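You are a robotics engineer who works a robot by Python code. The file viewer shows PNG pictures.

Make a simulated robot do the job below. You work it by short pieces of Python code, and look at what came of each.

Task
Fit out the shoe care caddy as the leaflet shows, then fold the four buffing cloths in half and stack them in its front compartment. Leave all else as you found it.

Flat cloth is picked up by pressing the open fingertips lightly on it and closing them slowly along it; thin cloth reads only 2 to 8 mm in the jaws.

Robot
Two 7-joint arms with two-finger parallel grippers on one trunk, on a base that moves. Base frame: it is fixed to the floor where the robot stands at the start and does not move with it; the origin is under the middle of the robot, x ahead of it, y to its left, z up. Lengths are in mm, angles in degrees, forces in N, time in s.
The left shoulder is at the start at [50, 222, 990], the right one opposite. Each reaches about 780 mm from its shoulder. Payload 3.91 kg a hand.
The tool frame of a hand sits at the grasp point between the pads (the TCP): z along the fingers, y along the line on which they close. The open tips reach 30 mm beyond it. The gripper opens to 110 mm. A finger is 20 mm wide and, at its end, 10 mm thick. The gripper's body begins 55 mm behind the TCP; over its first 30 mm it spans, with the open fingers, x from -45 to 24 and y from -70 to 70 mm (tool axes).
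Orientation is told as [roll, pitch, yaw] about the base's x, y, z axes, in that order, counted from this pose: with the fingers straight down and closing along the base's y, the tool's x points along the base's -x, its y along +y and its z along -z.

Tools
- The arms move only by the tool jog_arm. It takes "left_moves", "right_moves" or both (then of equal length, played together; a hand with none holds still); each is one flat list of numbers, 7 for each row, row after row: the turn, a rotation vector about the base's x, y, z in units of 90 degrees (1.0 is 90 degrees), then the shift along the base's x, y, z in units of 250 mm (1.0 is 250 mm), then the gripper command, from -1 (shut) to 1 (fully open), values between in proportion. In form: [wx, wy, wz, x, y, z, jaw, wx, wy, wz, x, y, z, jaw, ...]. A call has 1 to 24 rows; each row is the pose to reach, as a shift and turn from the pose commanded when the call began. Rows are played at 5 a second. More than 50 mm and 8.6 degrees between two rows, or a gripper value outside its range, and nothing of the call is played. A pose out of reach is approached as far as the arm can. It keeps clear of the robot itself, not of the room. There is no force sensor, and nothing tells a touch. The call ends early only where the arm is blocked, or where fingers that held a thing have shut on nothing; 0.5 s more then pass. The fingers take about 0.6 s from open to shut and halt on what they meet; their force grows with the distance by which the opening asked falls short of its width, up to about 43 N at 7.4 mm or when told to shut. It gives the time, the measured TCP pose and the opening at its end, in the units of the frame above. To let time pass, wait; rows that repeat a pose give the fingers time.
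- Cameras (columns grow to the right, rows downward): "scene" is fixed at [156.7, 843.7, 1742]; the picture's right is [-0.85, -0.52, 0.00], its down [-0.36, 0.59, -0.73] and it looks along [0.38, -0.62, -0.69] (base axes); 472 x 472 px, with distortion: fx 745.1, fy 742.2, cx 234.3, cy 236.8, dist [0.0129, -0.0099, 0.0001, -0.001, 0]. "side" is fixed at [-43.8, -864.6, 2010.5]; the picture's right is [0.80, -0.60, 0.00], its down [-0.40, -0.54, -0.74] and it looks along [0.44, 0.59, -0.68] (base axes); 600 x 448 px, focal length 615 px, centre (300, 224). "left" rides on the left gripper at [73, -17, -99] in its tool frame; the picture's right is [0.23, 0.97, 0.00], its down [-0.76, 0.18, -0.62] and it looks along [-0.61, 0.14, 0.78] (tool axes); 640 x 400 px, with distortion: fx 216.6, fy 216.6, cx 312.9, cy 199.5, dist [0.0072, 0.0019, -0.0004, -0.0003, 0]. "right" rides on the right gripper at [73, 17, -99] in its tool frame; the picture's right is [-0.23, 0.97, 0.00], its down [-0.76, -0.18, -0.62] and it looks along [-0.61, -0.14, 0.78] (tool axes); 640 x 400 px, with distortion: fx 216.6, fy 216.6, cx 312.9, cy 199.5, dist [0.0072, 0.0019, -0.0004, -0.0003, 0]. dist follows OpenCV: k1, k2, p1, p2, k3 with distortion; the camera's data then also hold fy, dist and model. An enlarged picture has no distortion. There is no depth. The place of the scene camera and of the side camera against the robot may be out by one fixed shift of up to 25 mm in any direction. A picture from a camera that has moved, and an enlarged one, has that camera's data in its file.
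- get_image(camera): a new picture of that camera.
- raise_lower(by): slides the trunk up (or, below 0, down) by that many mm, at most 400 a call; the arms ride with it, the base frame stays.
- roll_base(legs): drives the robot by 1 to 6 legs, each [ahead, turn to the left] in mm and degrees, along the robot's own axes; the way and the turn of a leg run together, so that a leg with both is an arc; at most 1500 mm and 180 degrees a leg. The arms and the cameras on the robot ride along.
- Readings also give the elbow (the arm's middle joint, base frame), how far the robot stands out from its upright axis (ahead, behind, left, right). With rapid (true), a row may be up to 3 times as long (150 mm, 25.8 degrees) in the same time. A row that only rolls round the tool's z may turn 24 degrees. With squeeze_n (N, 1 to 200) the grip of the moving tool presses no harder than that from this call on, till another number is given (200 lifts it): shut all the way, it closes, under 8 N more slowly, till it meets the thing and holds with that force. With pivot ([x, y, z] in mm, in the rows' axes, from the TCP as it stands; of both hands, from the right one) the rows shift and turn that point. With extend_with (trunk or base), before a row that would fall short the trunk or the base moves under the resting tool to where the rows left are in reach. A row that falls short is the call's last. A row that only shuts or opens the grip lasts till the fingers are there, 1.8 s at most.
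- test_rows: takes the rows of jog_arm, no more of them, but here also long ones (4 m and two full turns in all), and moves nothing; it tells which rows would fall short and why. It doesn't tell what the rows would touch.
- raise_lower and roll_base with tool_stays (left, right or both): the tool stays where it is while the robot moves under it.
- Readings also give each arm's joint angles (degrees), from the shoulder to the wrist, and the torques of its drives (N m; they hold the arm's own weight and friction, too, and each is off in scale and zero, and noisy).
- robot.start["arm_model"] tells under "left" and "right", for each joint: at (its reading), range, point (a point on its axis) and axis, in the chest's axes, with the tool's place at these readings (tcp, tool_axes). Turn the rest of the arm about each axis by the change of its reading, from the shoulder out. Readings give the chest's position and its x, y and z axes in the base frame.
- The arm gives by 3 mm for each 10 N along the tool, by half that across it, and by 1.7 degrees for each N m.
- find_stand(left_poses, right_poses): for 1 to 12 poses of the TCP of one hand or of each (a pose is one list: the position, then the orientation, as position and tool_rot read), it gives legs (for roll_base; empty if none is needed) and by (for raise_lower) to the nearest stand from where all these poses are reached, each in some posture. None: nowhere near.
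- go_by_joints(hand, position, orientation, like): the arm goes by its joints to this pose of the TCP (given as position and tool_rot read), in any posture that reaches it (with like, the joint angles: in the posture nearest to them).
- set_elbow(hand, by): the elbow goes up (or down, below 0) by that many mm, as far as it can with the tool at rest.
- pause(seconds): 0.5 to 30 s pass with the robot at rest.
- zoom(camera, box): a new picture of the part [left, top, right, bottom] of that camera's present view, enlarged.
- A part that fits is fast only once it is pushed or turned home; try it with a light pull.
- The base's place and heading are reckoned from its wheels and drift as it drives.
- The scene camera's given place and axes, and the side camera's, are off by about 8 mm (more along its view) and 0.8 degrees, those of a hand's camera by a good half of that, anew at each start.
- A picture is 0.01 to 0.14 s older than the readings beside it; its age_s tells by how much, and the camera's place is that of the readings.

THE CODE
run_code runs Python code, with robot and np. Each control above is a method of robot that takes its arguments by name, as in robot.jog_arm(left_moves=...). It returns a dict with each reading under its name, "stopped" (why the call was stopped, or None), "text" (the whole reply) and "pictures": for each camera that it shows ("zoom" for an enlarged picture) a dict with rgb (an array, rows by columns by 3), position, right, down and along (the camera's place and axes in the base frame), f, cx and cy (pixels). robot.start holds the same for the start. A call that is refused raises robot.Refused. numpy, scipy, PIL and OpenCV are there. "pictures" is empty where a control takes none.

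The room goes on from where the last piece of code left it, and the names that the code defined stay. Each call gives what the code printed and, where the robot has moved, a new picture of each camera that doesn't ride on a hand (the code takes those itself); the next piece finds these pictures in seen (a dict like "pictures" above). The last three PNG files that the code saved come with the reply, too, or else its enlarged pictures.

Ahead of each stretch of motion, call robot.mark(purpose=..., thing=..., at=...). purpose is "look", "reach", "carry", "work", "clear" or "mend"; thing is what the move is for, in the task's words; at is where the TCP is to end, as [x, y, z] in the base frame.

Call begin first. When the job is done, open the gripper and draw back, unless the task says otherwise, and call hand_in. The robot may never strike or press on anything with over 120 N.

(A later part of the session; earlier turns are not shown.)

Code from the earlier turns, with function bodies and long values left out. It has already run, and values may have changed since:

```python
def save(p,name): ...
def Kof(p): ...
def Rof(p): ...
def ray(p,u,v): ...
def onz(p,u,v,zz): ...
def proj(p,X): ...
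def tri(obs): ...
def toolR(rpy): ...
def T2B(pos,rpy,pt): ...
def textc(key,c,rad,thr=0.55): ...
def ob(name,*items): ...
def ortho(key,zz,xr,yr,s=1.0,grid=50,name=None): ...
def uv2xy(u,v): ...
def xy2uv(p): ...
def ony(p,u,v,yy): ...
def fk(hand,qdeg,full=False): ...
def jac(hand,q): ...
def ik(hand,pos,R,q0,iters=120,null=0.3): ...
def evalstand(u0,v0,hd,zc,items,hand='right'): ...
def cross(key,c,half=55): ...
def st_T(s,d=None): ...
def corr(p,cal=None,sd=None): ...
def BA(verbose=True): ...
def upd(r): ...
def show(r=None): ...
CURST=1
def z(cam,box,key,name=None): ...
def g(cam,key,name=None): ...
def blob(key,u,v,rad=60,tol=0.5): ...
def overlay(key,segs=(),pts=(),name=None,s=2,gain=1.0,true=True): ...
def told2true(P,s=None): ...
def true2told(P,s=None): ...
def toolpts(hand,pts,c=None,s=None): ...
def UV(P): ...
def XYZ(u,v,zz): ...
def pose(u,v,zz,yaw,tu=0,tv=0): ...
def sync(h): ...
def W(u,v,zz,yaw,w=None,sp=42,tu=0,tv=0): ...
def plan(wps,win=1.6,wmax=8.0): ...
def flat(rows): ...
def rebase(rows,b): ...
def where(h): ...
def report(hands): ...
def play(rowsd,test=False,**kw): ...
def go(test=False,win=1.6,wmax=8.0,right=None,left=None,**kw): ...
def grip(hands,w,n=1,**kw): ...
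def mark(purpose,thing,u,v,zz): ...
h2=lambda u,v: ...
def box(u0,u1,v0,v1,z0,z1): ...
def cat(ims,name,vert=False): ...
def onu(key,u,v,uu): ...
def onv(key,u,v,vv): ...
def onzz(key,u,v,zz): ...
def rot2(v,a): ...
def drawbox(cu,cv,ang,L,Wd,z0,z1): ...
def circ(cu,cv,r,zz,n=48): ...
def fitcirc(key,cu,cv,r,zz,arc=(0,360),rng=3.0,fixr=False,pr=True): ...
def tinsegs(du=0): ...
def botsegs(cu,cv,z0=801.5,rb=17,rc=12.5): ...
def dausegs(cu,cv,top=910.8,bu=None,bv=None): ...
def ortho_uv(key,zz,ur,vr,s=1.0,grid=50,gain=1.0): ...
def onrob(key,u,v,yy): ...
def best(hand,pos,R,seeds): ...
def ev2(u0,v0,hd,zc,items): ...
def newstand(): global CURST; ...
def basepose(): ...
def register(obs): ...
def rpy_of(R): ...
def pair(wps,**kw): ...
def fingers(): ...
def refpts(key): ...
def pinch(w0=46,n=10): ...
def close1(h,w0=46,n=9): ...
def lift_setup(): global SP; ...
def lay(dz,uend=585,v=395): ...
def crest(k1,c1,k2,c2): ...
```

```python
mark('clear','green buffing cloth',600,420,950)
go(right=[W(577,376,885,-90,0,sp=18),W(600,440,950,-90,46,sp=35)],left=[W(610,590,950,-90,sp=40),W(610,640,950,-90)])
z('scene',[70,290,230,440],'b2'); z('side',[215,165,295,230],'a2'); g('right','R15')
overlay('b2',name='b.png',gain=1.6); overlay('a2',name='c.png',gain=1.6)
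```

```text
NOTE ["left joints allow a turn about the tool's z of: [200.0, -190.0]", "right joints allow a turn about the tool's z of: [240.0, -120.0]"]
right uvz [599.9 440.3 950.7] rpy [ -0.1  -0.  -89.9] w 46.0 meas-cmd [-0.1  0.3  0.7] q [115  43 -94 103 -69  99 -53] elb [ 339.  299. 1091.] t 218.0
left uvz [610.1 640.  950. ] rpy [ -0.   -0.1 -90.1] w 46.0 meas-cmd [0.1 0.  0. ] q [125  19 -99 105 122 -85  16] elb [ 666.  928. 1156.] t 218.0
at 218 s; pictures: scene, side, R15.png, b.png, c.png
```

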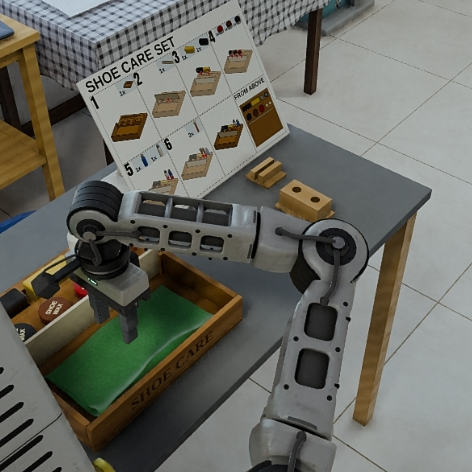

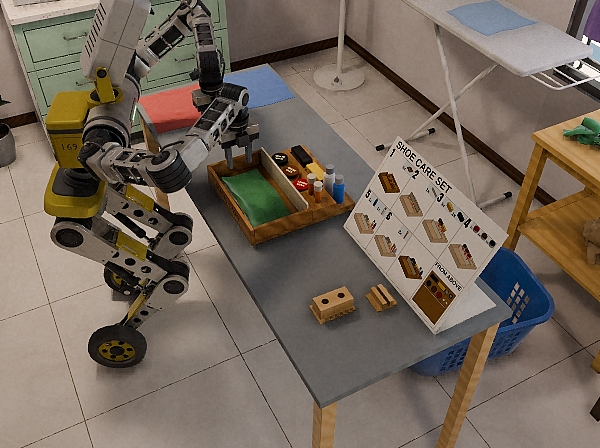

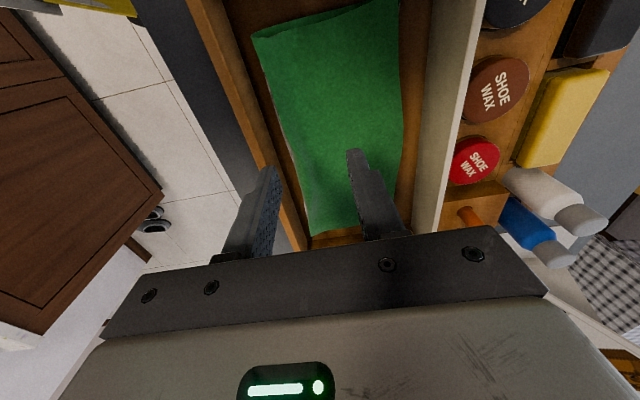

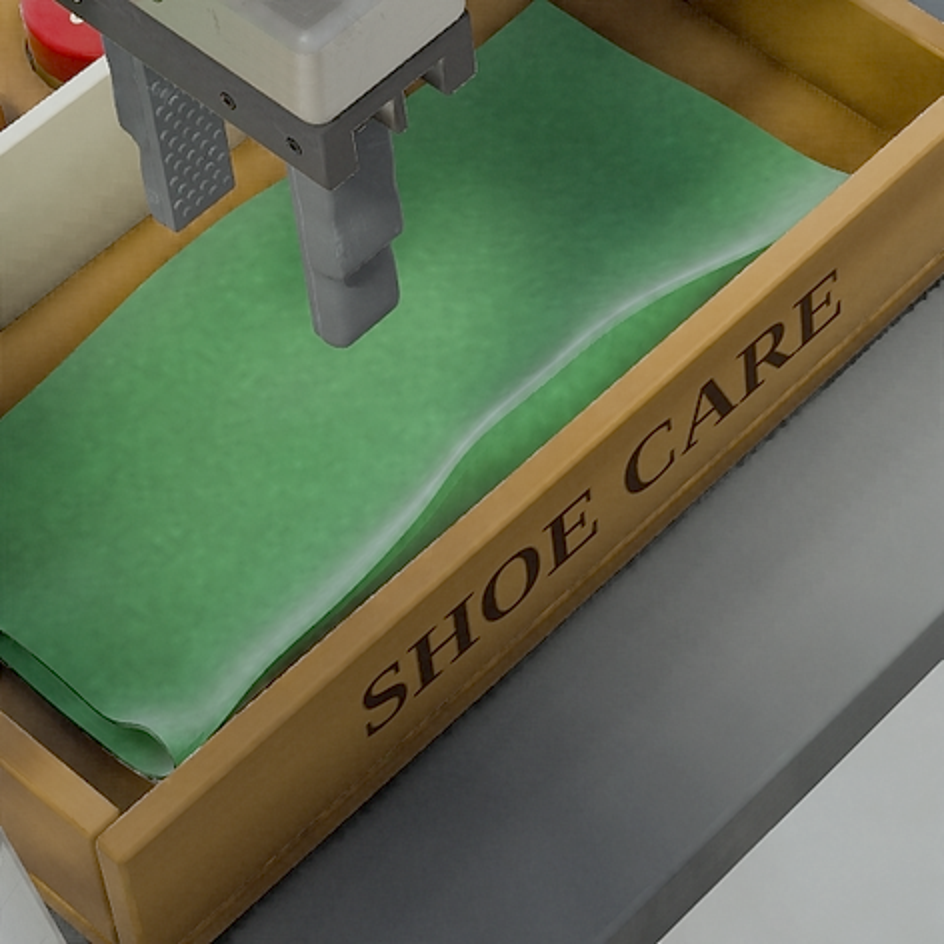

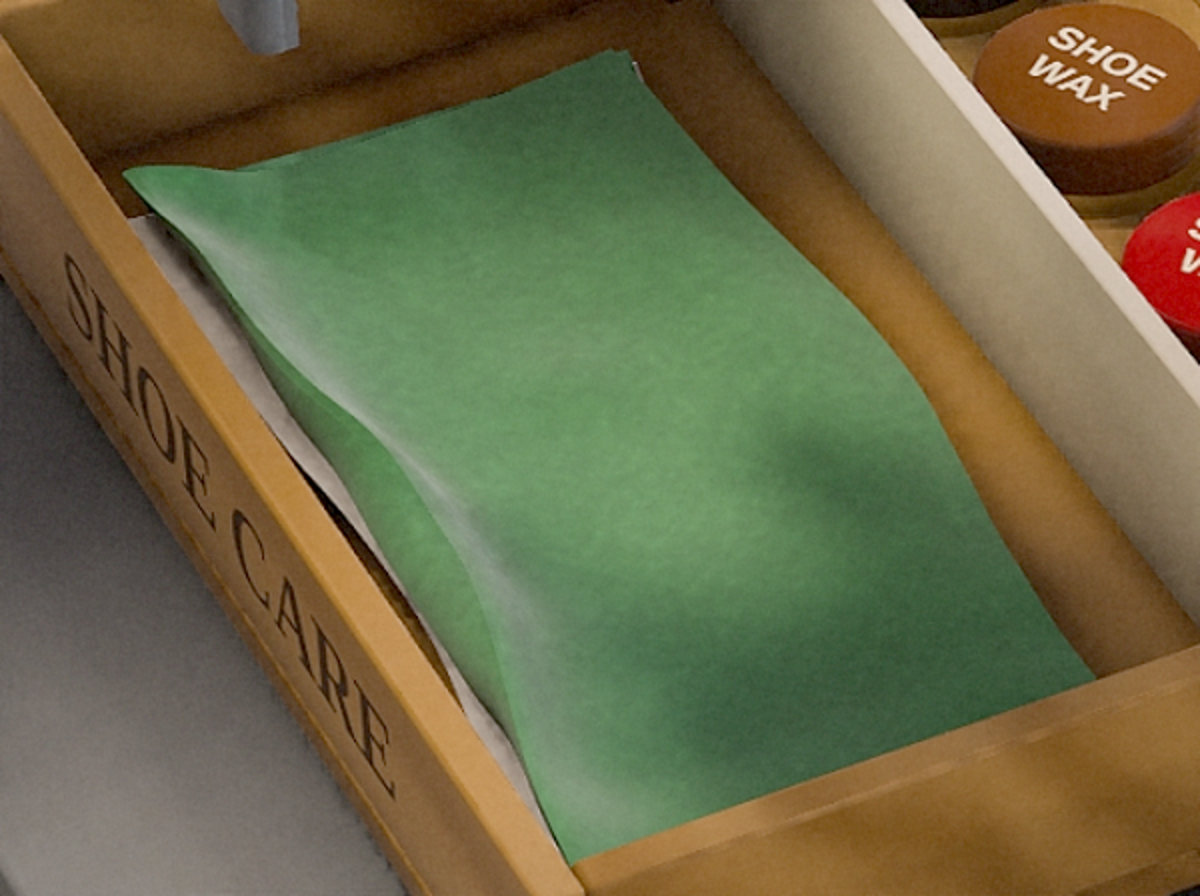

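```python
for p in[(295,165),(290,140),(300,190)]: print(onzz('R15',*p,838))
mark('reach','red buffing cloth',609.5,890,832)
r=upd(robot.roll_base(legs=[[35,38]])); print(r['stopped'])
newstand(); print(basepose()); report(['left','right'])
SP=186
rows=pair([(609.5,975,925,0,42),(609.5,983,905,0,30)])
play(rows,test=True)
g('left','L12'); refpts('L12').save('a.png'); z('scene',[30,270,240,440],'b2')
```

```text
[570.34 401.32 838.  ]
[573.22 430.56 838.  ]
[566.95 366.74 838.  ]
None
(array([323.15, 762.63]), np.float64(14.41699519428734))
left uvz [653.4 863.6 949.9] rpy [  0.    0.  -51.6] w 46.0 meas-cmd [0. 0. 0.] q [124  19 -99 105 122 -85  16] elb [ 525. 1134. 1156.] t 220.4
right uvz [770.1 700.5 949.8] rpy [ -0.1   0.  -51.4] w 46.0 meas-cmd [0. 0. 0.] q [114  43 -94 103 -69  99 -53] elb [ 661.  438. 1090.] t 220.4
8 rows; every row is in reach
at 220 s; pictures: scene, side, L12.png, a.png, b2.png
```

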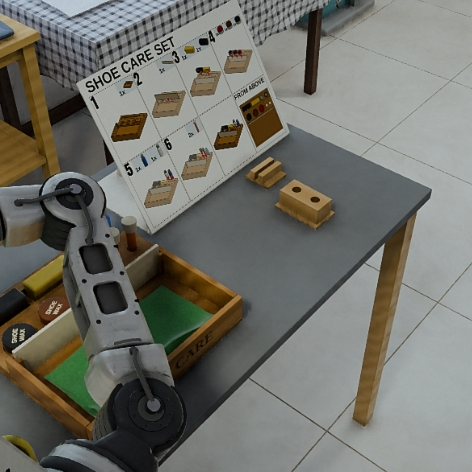

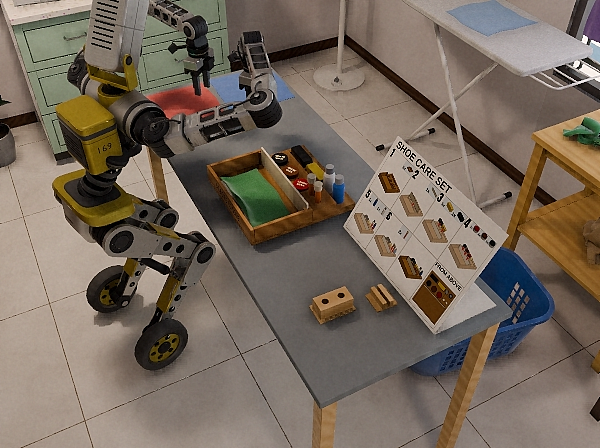

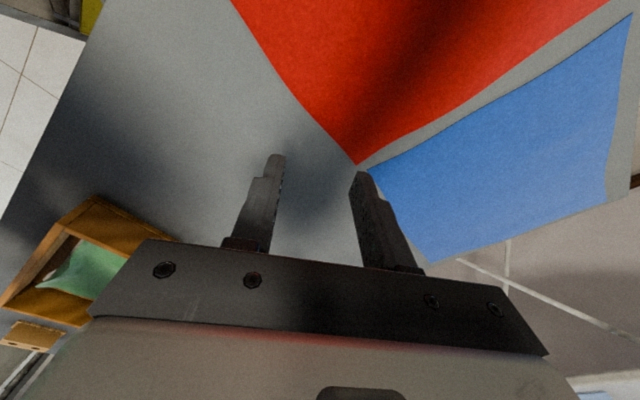

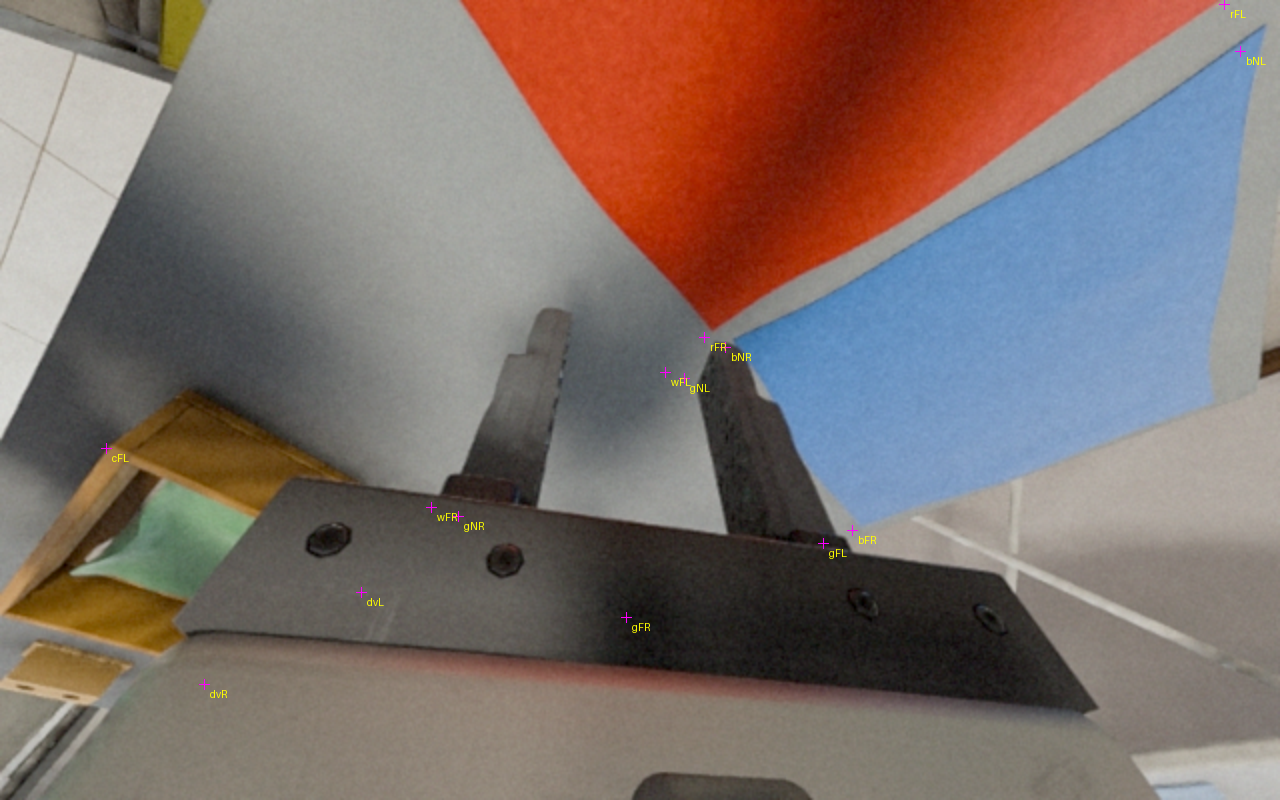

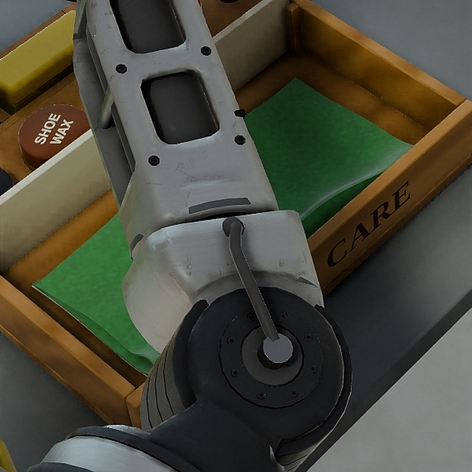

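```python
register([(n,'L12',*h2(*p)) for n,p in dict(rFR=(712,330),bNR=(735,340),bNL=(1266,25),bFR=(859,529),cFL=(108,447)).items()])
play(pair([(609.5,975,925,0,42),(609.5,983,905,0,30)]))
g('left','L10'); g('right','R17')
cat([ortho_uv('L10',802,(450,770),(820,1160),1.5),ortho_uv('R17',802,(450,770),(820,1160),1.5,gain=1.3)],'a.png')
```

```text
stand 6 [ 10.19 -16.06   1.22] -> [ 10.42 -18.71   0.76] res [-0.  1.  0.  2. -1.  1.  3. -2. -1. -2.]
(array([323.76, 760.04]), np.float64(13.961176879568347))
NOTE ["left joints allow a turn about the tool's z of: [130.0, -220.0]", "right joints allow a turn about the tool's z of: [200.0, -200.0]"]
left uvz [ 609.6 1076.   904.8] rpy [ -0.1  -0.1 -90.1] w 46.0 meas-cmd [ 0.1  0.4 -0.2] q [ 117   62 -100  122  108  -95  -45] elb [ 390. 1284. 1064.] t 222.8
right uvz [609.  889.3 905. ] rpy [  0.1   0.1 -90.2] w 46.0 meas-cmd [-0.5  0.   0. ] q [118   5 -96 104 -64  80  20] elb [ 671.  626. 1134.] t 222.8
at 223 s; pictures: scene, side, L10.png, R17.png, a.png
```

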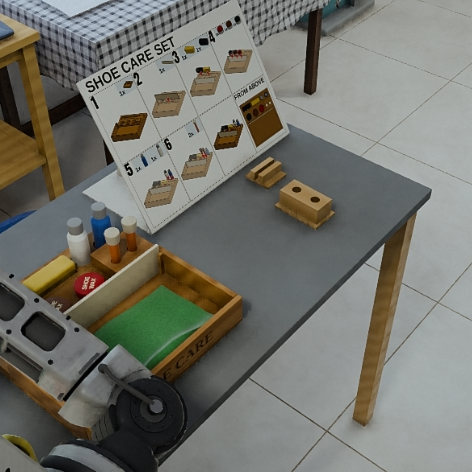

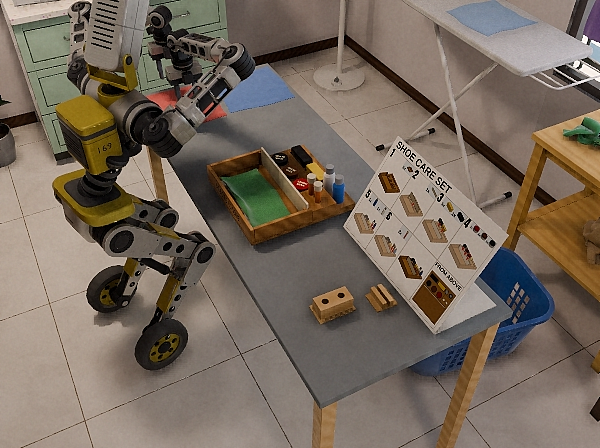

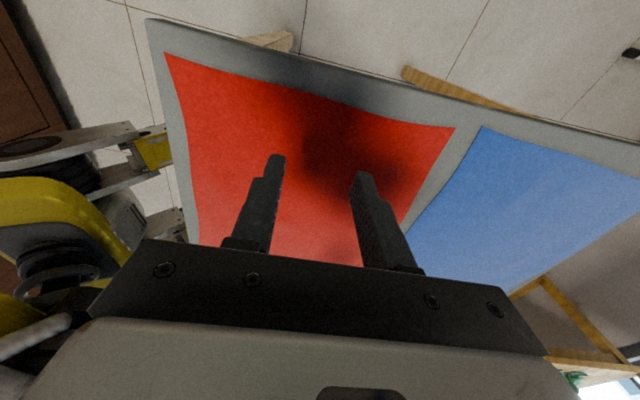

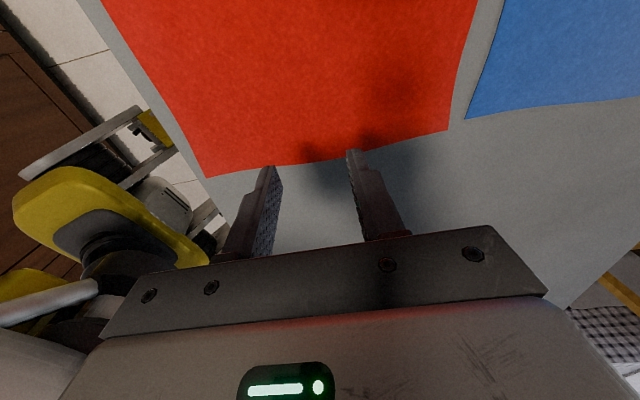

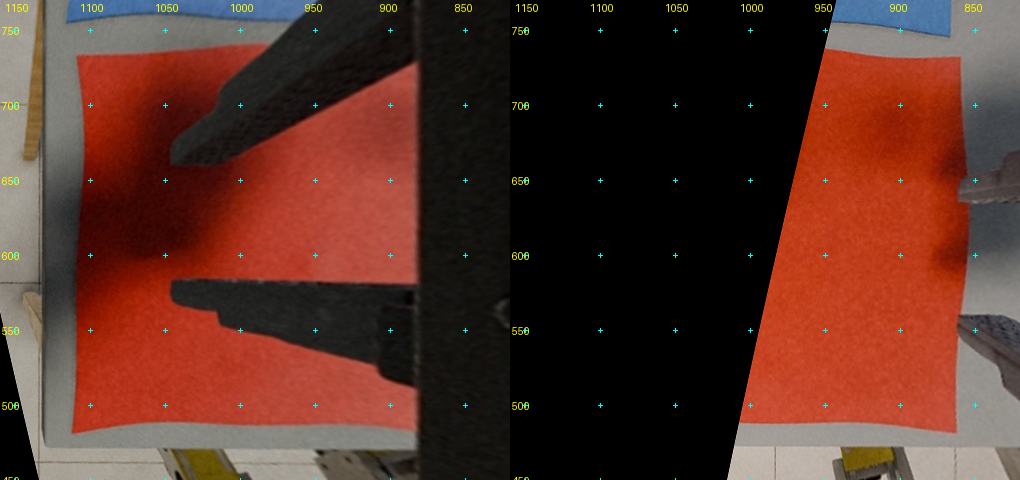

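```python
print(SP, CURST)
print(report(['left','right']))
```

```text
186 6
left uvz [ 609.6 1076.   904.8] rpy [ -0.1  -0.1 -90.1] w 46.0 meas-cmd [ 0.1  0.4 -0.2] q [ 117   62 -100  122  108  -95  -45] elb [ 390. 1284. 1064.] t 222.8
right uvz [609.  889.3 905. ] rpy [  0.1   0.1 -90.2] w 46.0 meas-cmd [-0.5  0.   0. ] q [118   5 -96 104 -64  80  20] elb [ 671.  626. 1134.] t 222.8
None
at 223 s; pictures: none, as the robot has not moved
```

```python
z('scene',[0,220,250,470],'b'); z('side',[200,130,330,250],'a'); g('left','l'); g('right','r')
cat([overlay('l',fingers(),s=1,gain=1.3),overlay('r',fingers(),s=1,gain=1.3)],'c.png')
```

```text
at 223 s; pictures: l.png, r.png, c.png
```

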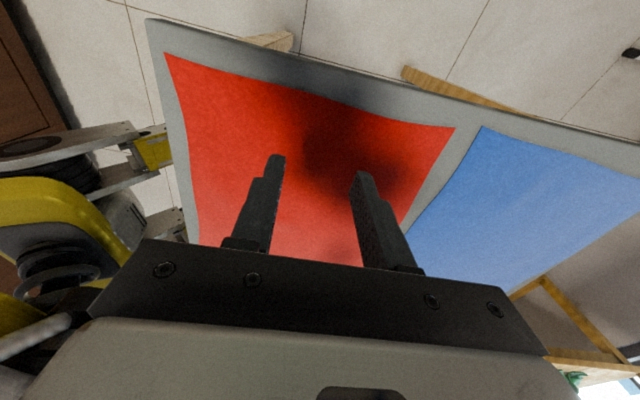

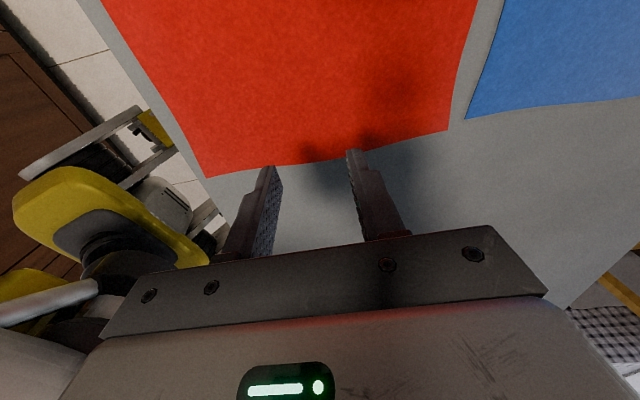

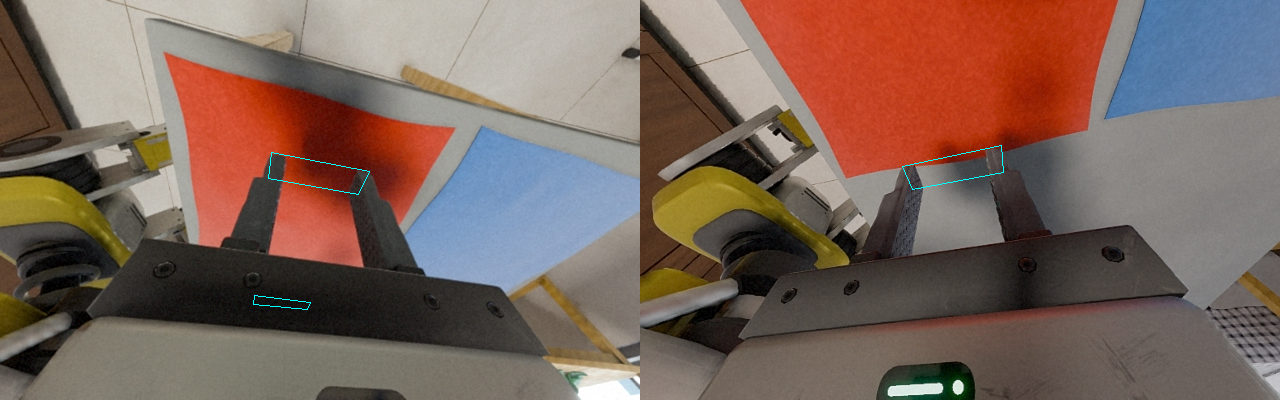

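```python
z('scene',[0,220,250,470],'b'); z('side',[200,130,330,250],'a')
cat([ortho_uv('l',802,(450,800),(820,1150),2,gain=1.3),ortho_uv('r',802,(450,800),(820,1150),2,gain=1.3)],'c.png')
```

```text
at 223 s; pictures: b.png, a.png, c.png
```

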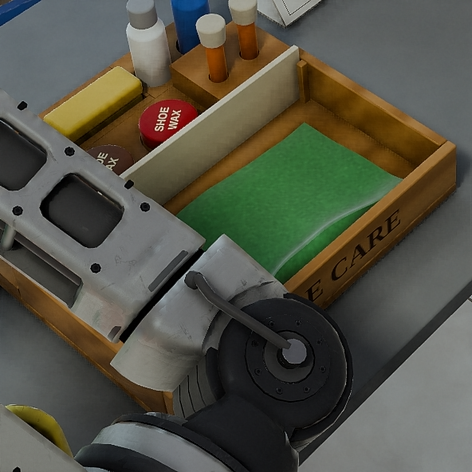

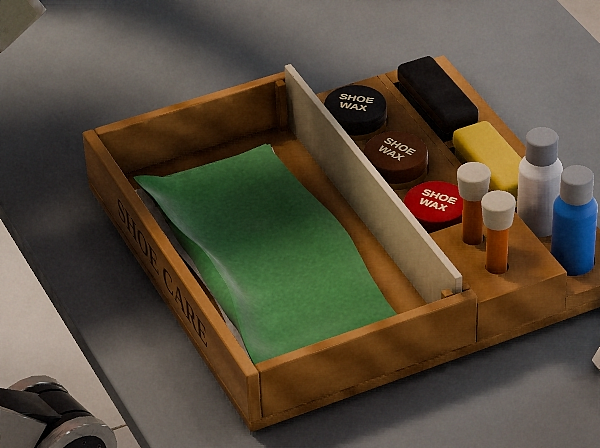

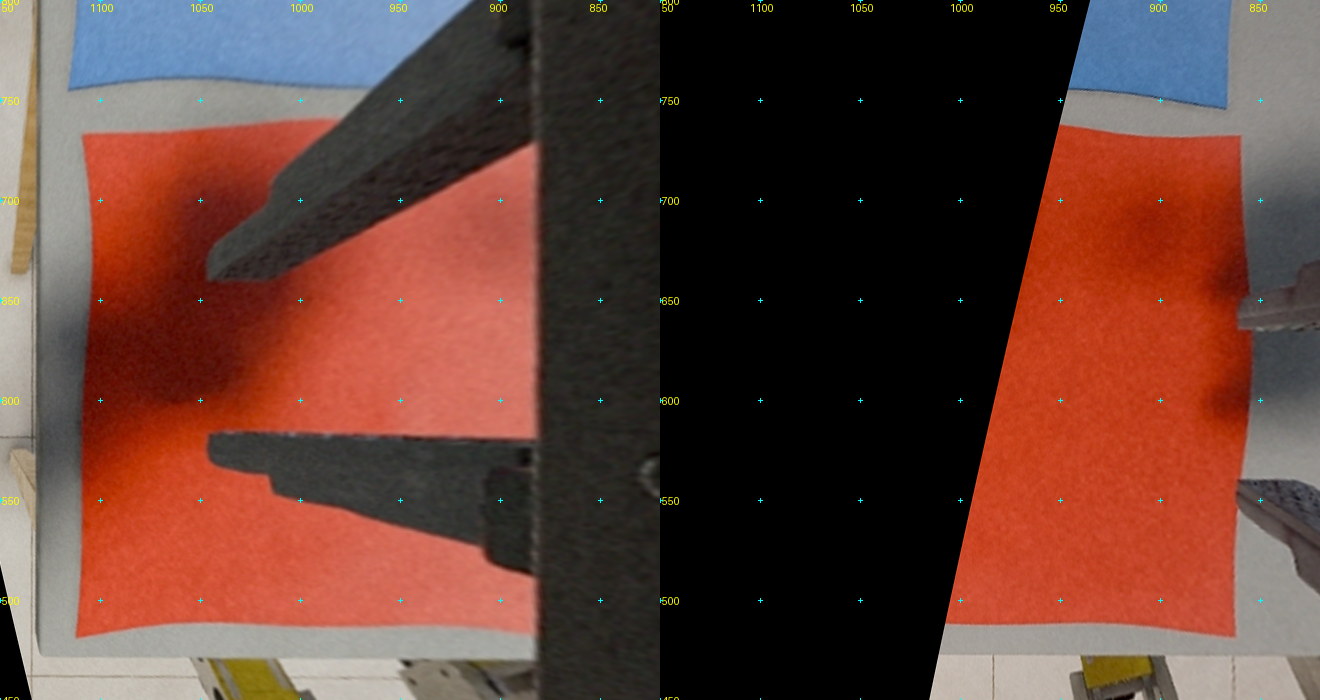

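```python
mark('reach','red buffing cloth',610,888.5,828)
go(right=[W(610,888.5,842,-90,sp=30),W(610,888.5,828,-90,sp=9)],left=[W(610,1074.3,850,-90,sp=30),W(610,1074.3,841,-90,sp=9)],win=1.2)
close1('right')
g('left','l'); g('right','r')
cat([overlay('l',s=1,gain=1.3),overlay('r',s=1,gain=1.3)],'c.png')
```

```text
NOTE ["left joints allow a turn about the tool's z of: [130.0, -210.0]", "right joints allow a turn about the tool's z of: [190.0, -190.0]"]
right uvz [610.  888.6 831.4] rpy [  0.    0.1 -90.2] w 46.0 meas-cmd [0.1 0.1 3.4] q [ 111    4 -104  107  -72   73   23] elb [ 683.  638. 1101.] t 224.1
left uvz [ 609.5 1074.1  841.1] rpy [ -0.1   0.  -90.1] w 46.0 meas-cmd [-0.5 -0.2  0.1] q [ 111   63 -106  125   99  -86  -43] elb [ 392. 1287. 1046.] t 224.1
NOTE ["right joints allow a turn about the tool's z of: [190.0, -190.0]", 'stopped in row 6 (right hand): the held thing left the tool; the commanded pose is now the measured one']
STOPPED stopped in row 6 (right hand): the held thing left the tool; the commanded pose is now the measured one
right uvz [609.3 888.5 831.6] rpy [  0.    0.2 -90.2] w 13.8 meas-cmd [0. 0. 0.] q [ 112    4 -104  107  -72   73   23] elb [ 683.  637. 1101.] t 227.2
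NOTE ["right joints allow a turn about the tool's z of: [190.0, -190.0]"]
right uvz [609.3 888.7 831.5] rpy [  0.1   0.2 -90.1] w 2.3 meas-cmd [-0.   0.2  1.9] q [ 111    4 -104  107  -72   73   23] elb [ 683.  638. 1101.] t 228.0
at 228 s; pictures: scene, side, l.png, r.png, c.png
```

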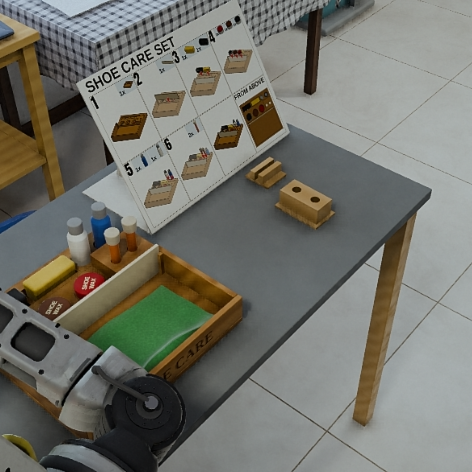

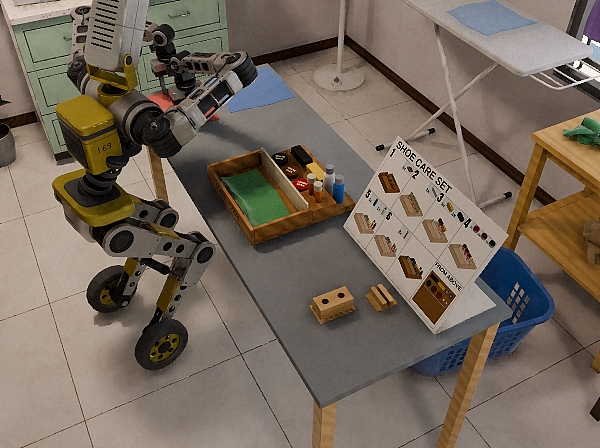

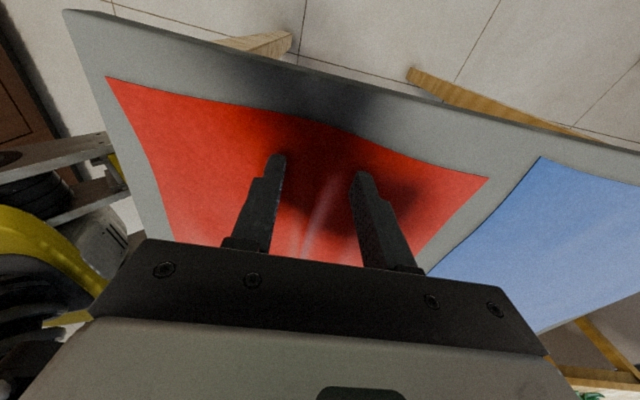

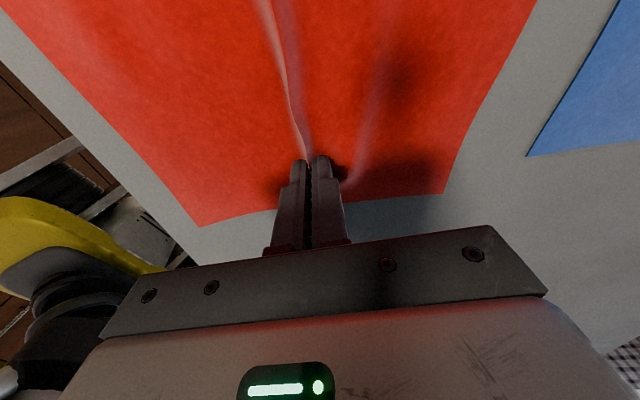

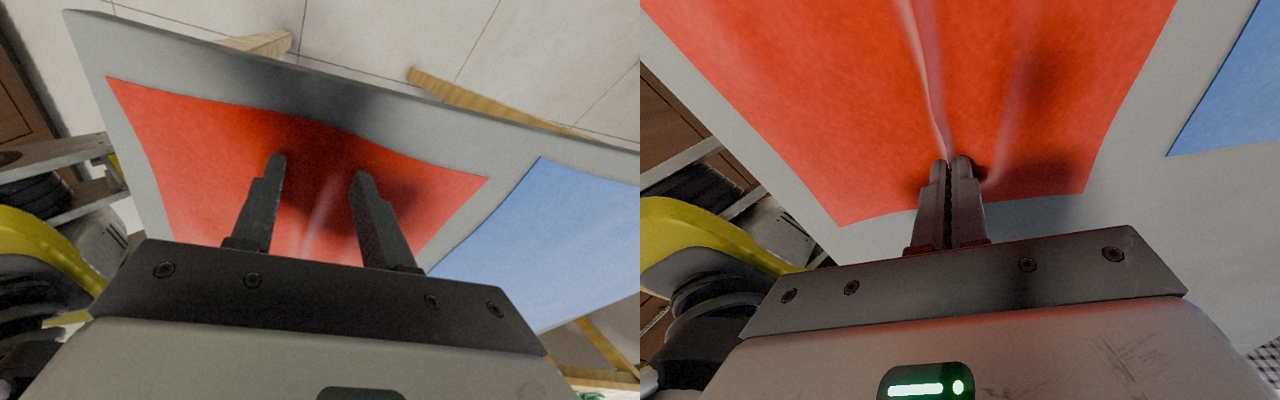

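```python
cat([ortho_uv('l',802,(450,800),(820,1150),2,gain=1.3),ortho_uv('r',802,(450,800),(820,1150),2,gain=1.3)],'c.png')
```

```text
at 228 s; pictures: c.png
```

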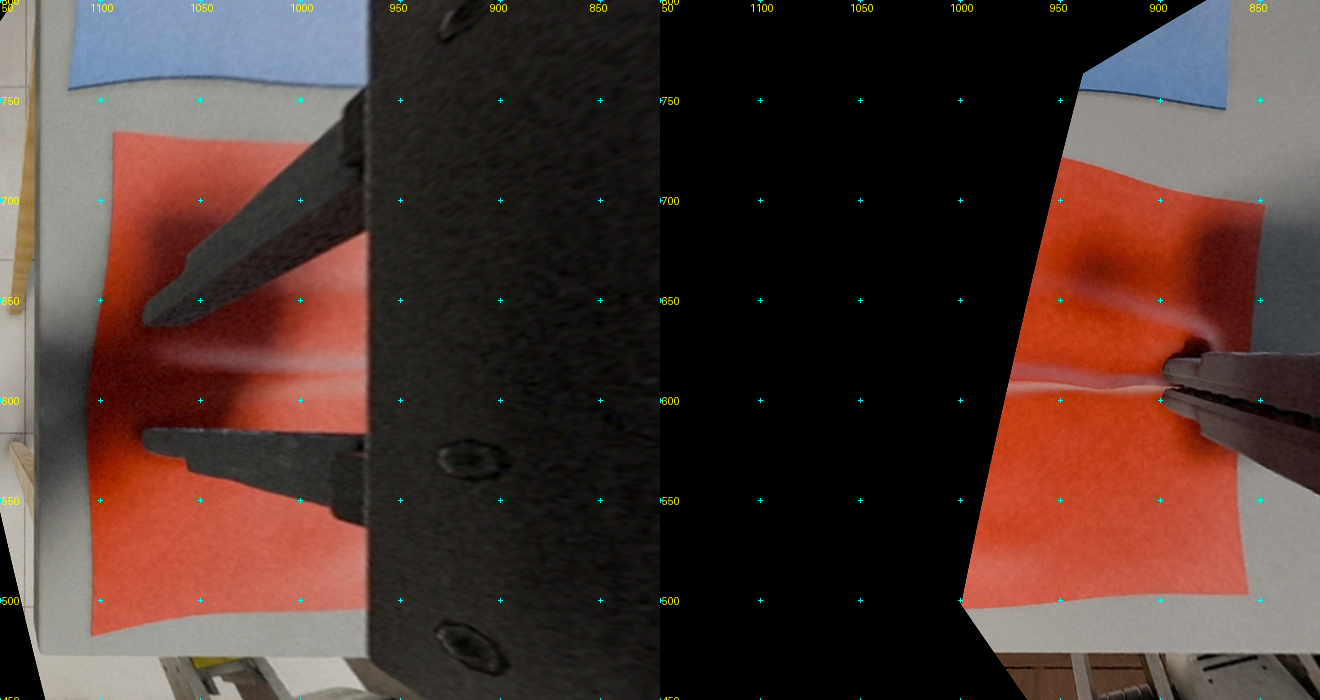

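```python
mark('reach','red buffing cloth',610,1074.3,828)
go(left=[W(610.3,1074.3,828,-90,sp=9)],win=0.8)
close1('left')
g('left','l'); g('right','r')
cat([overlay('l',s=1,gain=1.3),overlay('r',s=1,gain=1.3)],'c.png')
```

```text
NOTE ["left joints allow a turn about the tool's z of: [130.0, -210.0]"]
left uvz [ 609.4 1074.   831.1] rpy [ -0.1  -0.1 -90.1] w 46.0 meas-cmd [-0.9 -0.3  3.1] q [ 110   63 -107  125   98  -85  -43] elb [ 393. 1287. 1042.] t 228.8
NOTE ["left joints allow a turn about the tool's z of: [130.0, -210.0]"]
left uvz [ 610.5 1074.2  831.1] rpy [  0.4  -0.2 -90. ] w 2.1 meas-cmd [ 0.2 -0.1  3.1] q [ 109   63 -107  126   97  -85  -43] elb [ 392. 1287. 1041.] t 232.8
at 233 s; pictures: scene, side, l.png, r.png, c.png
```

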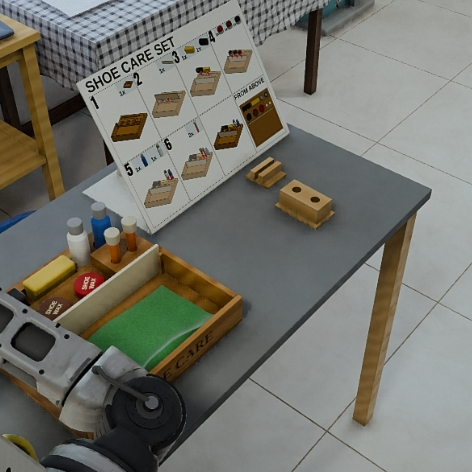

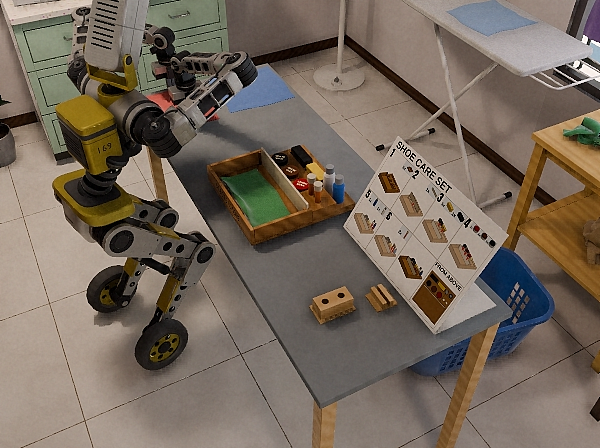

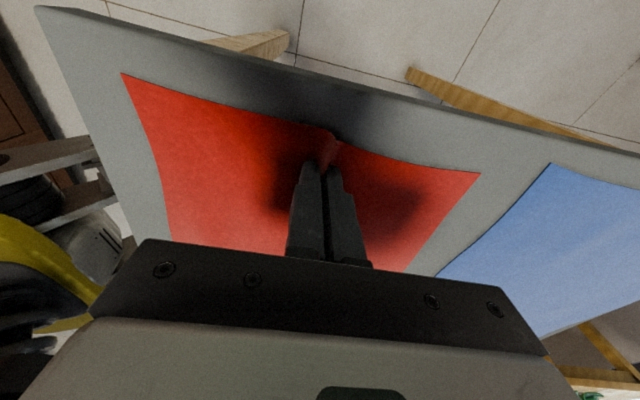

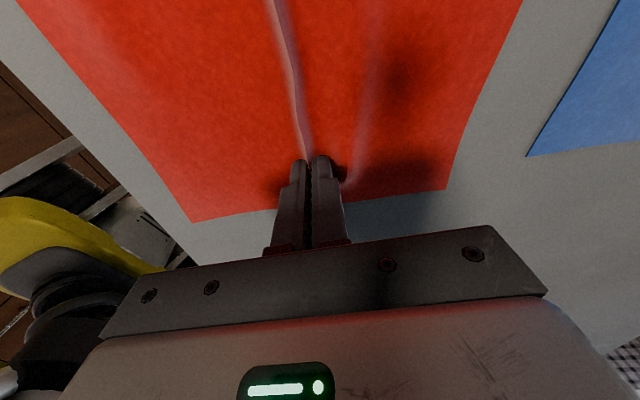

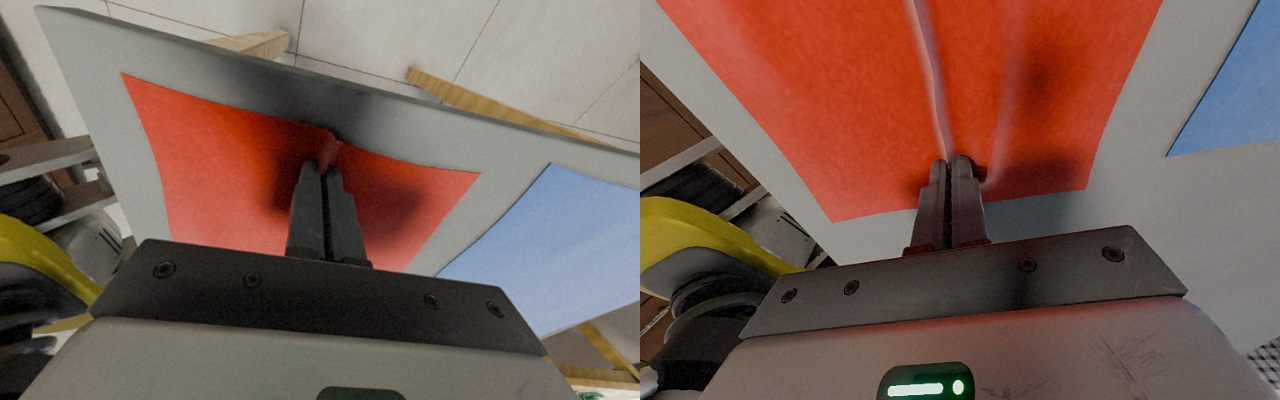

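```python
cen,ang0=lift_setup(); print(cen,ang0,SP)
rows=pair([(cen[0],cen[1],915,ang0,22),(615,960,985,2,26),(640,840,1018,15,30)],win=2.0)
play(rows,test=True)
```

```text
[609.91 981.47 831.3 ] -0.3671718158216297 185.45862072171263
13 rows; every row is in reach
at 233 s; pictures: scene, side
```

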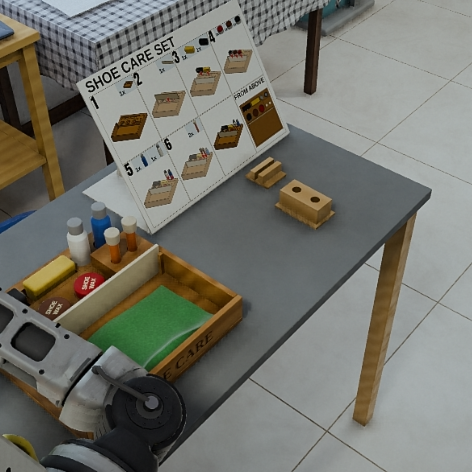

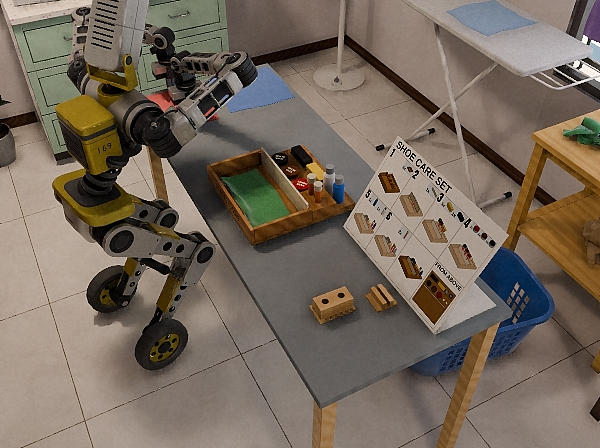

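```python
mark('work','red buffing cloth (fold in half)',640,840,1018)
play(rows)
z('side',[90,20,290,170],'a'); g('left','l'); g('right','r')
cat([overlay('l',s=1,gain=1.3),overlay('r',s=1,gain=1.3)],'c.png')
```

```text
NOTE ["left joints allow a turn about the tool's z of: [170.0, -210.0]", "right joints allow a turn about the tool's z of: [220.0, -170.0]"]
left uvz [ 614.8  928.8 1018.9] rpy [ -0.1  -0.1 -75.1] w 2.1 meas-cmd [-1.2 -0.3  0.9] q [131  33 -93 110 129 -96 -11] elb [ 468. 1193. 1164.] t 235.9
right uvz [ 664.6  749.7 1018.1] rpy [  0.    0.2 -75. ] w 2.3 meas-cmd [ 0.6 -0.1  0.1] q [123  33 -85 109 -55 101 -10] elb [ 657.  481. 1140.] t 235.9
at 236 s; pictures: scene, side, l.png, r.png, c.png
```

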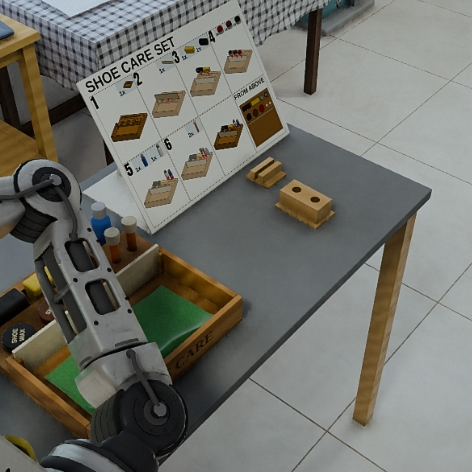

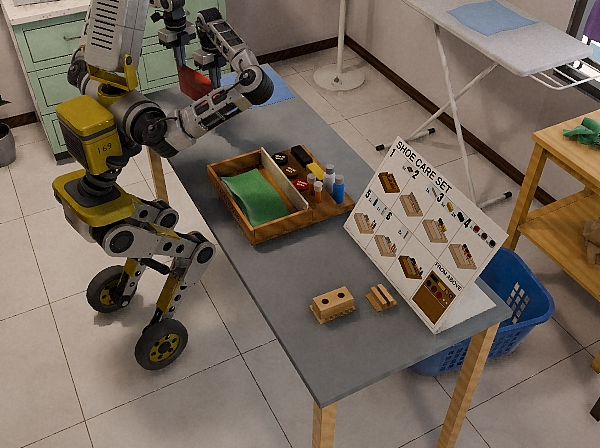

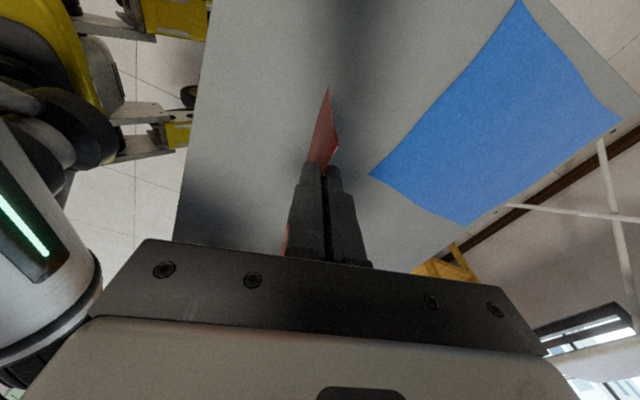

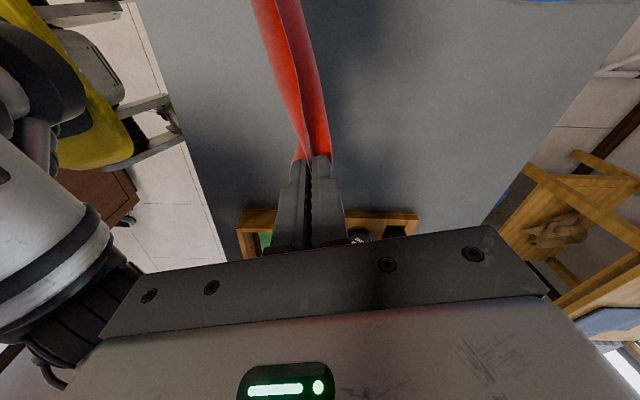

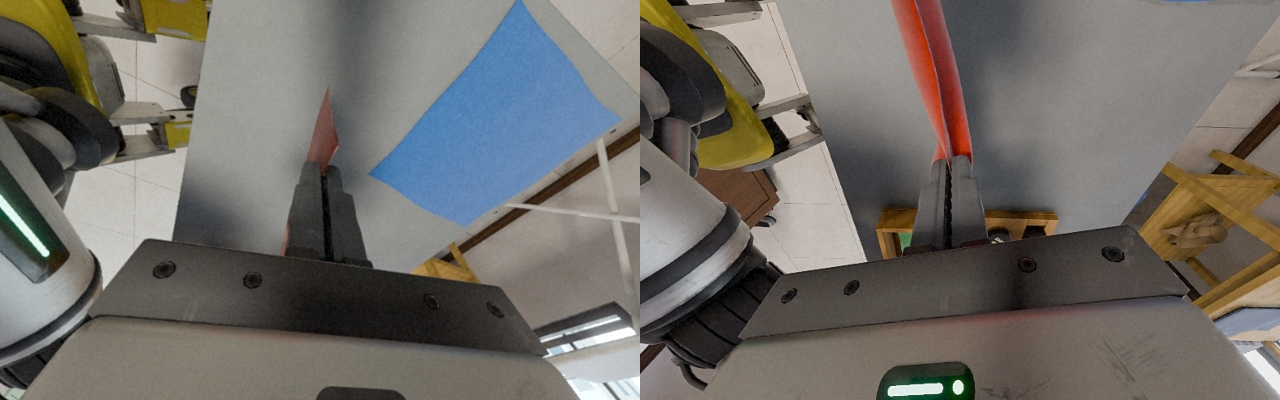

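```python
mark('carry','red buffing cloth',595,630,1018)
r=upd(robot.roll_base(legs=[[-35,-38]])); print(r['stopped']); print(r['text'])
newstand(); print(basepose()); report(['left','right'])
g('right','r'); g('left','l'); refpts('r').save('c.png')
```

```text
None
clock: 238.7
left_position: [709.6, 631.7, 1018.3]
left_tool_rot: [0.0, -0.1, -122.5]
left_width: 2.1
left_joint angles: [130.7, 33.3, -93.2, 109.9, 128.6, -96.3, -11.4]
left_joint torques: [9.52, -0.4, 3.28, -3.88, -0.03, -0.04, -0.03]
left_elbow: [798.0, 903.0, 1164.0]
right_position: [610.9, 474.4, 1017.5]
right_tool_rot: [-0.1, 0.1, -122.4]
right_width: 2.3
right_joint angles: [123.1, 32.8, -85.0, 109.1, -55.5, 101.3, -9.9]
right_joint torques: [8.82, 1.33, 4.66, -3.54, 0.2, -0.07, -0.04]
right_elbow: [410.0, 278.0, 1139.0]
trunk travel left (down, up): [-237.0, 245.0]
robot x, y, heading: [391.4, 727.8, -33.6]
stands out: [380.0, 290.0, 430.0, 420.0]
chest position: [388.3, 731.0, 995.4]
chest axes: [[0.8352, -0.5499, -0.0001], [0.5499, 0.8352, 0.0], [0.0001, -0.0001, 1.0]]
(array([293.92, 759.78]), np.float64(-24.438823120431657))
left uvz [ 623.4  715.6 1018.3] rpy [   0.    -0.1 -113.3] w 2.1 meas-cmd [0. 0. 0.] q [131  33 -93 110 129 -96 -11] elb [ 658. 1010. 1164.] t 238.7
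right uvz [ 551.   544.6 1017.5] rpy [  -0.1    0.1 -113.2] w 2.3 meas-cmd [0. 0. 0.] q [123  33 -85 109 -56 101 -10] elb [ 365.  335. 1139.] t 238.7
at 239 s; pictures: scene, side, r.png, l.png, c.png
```

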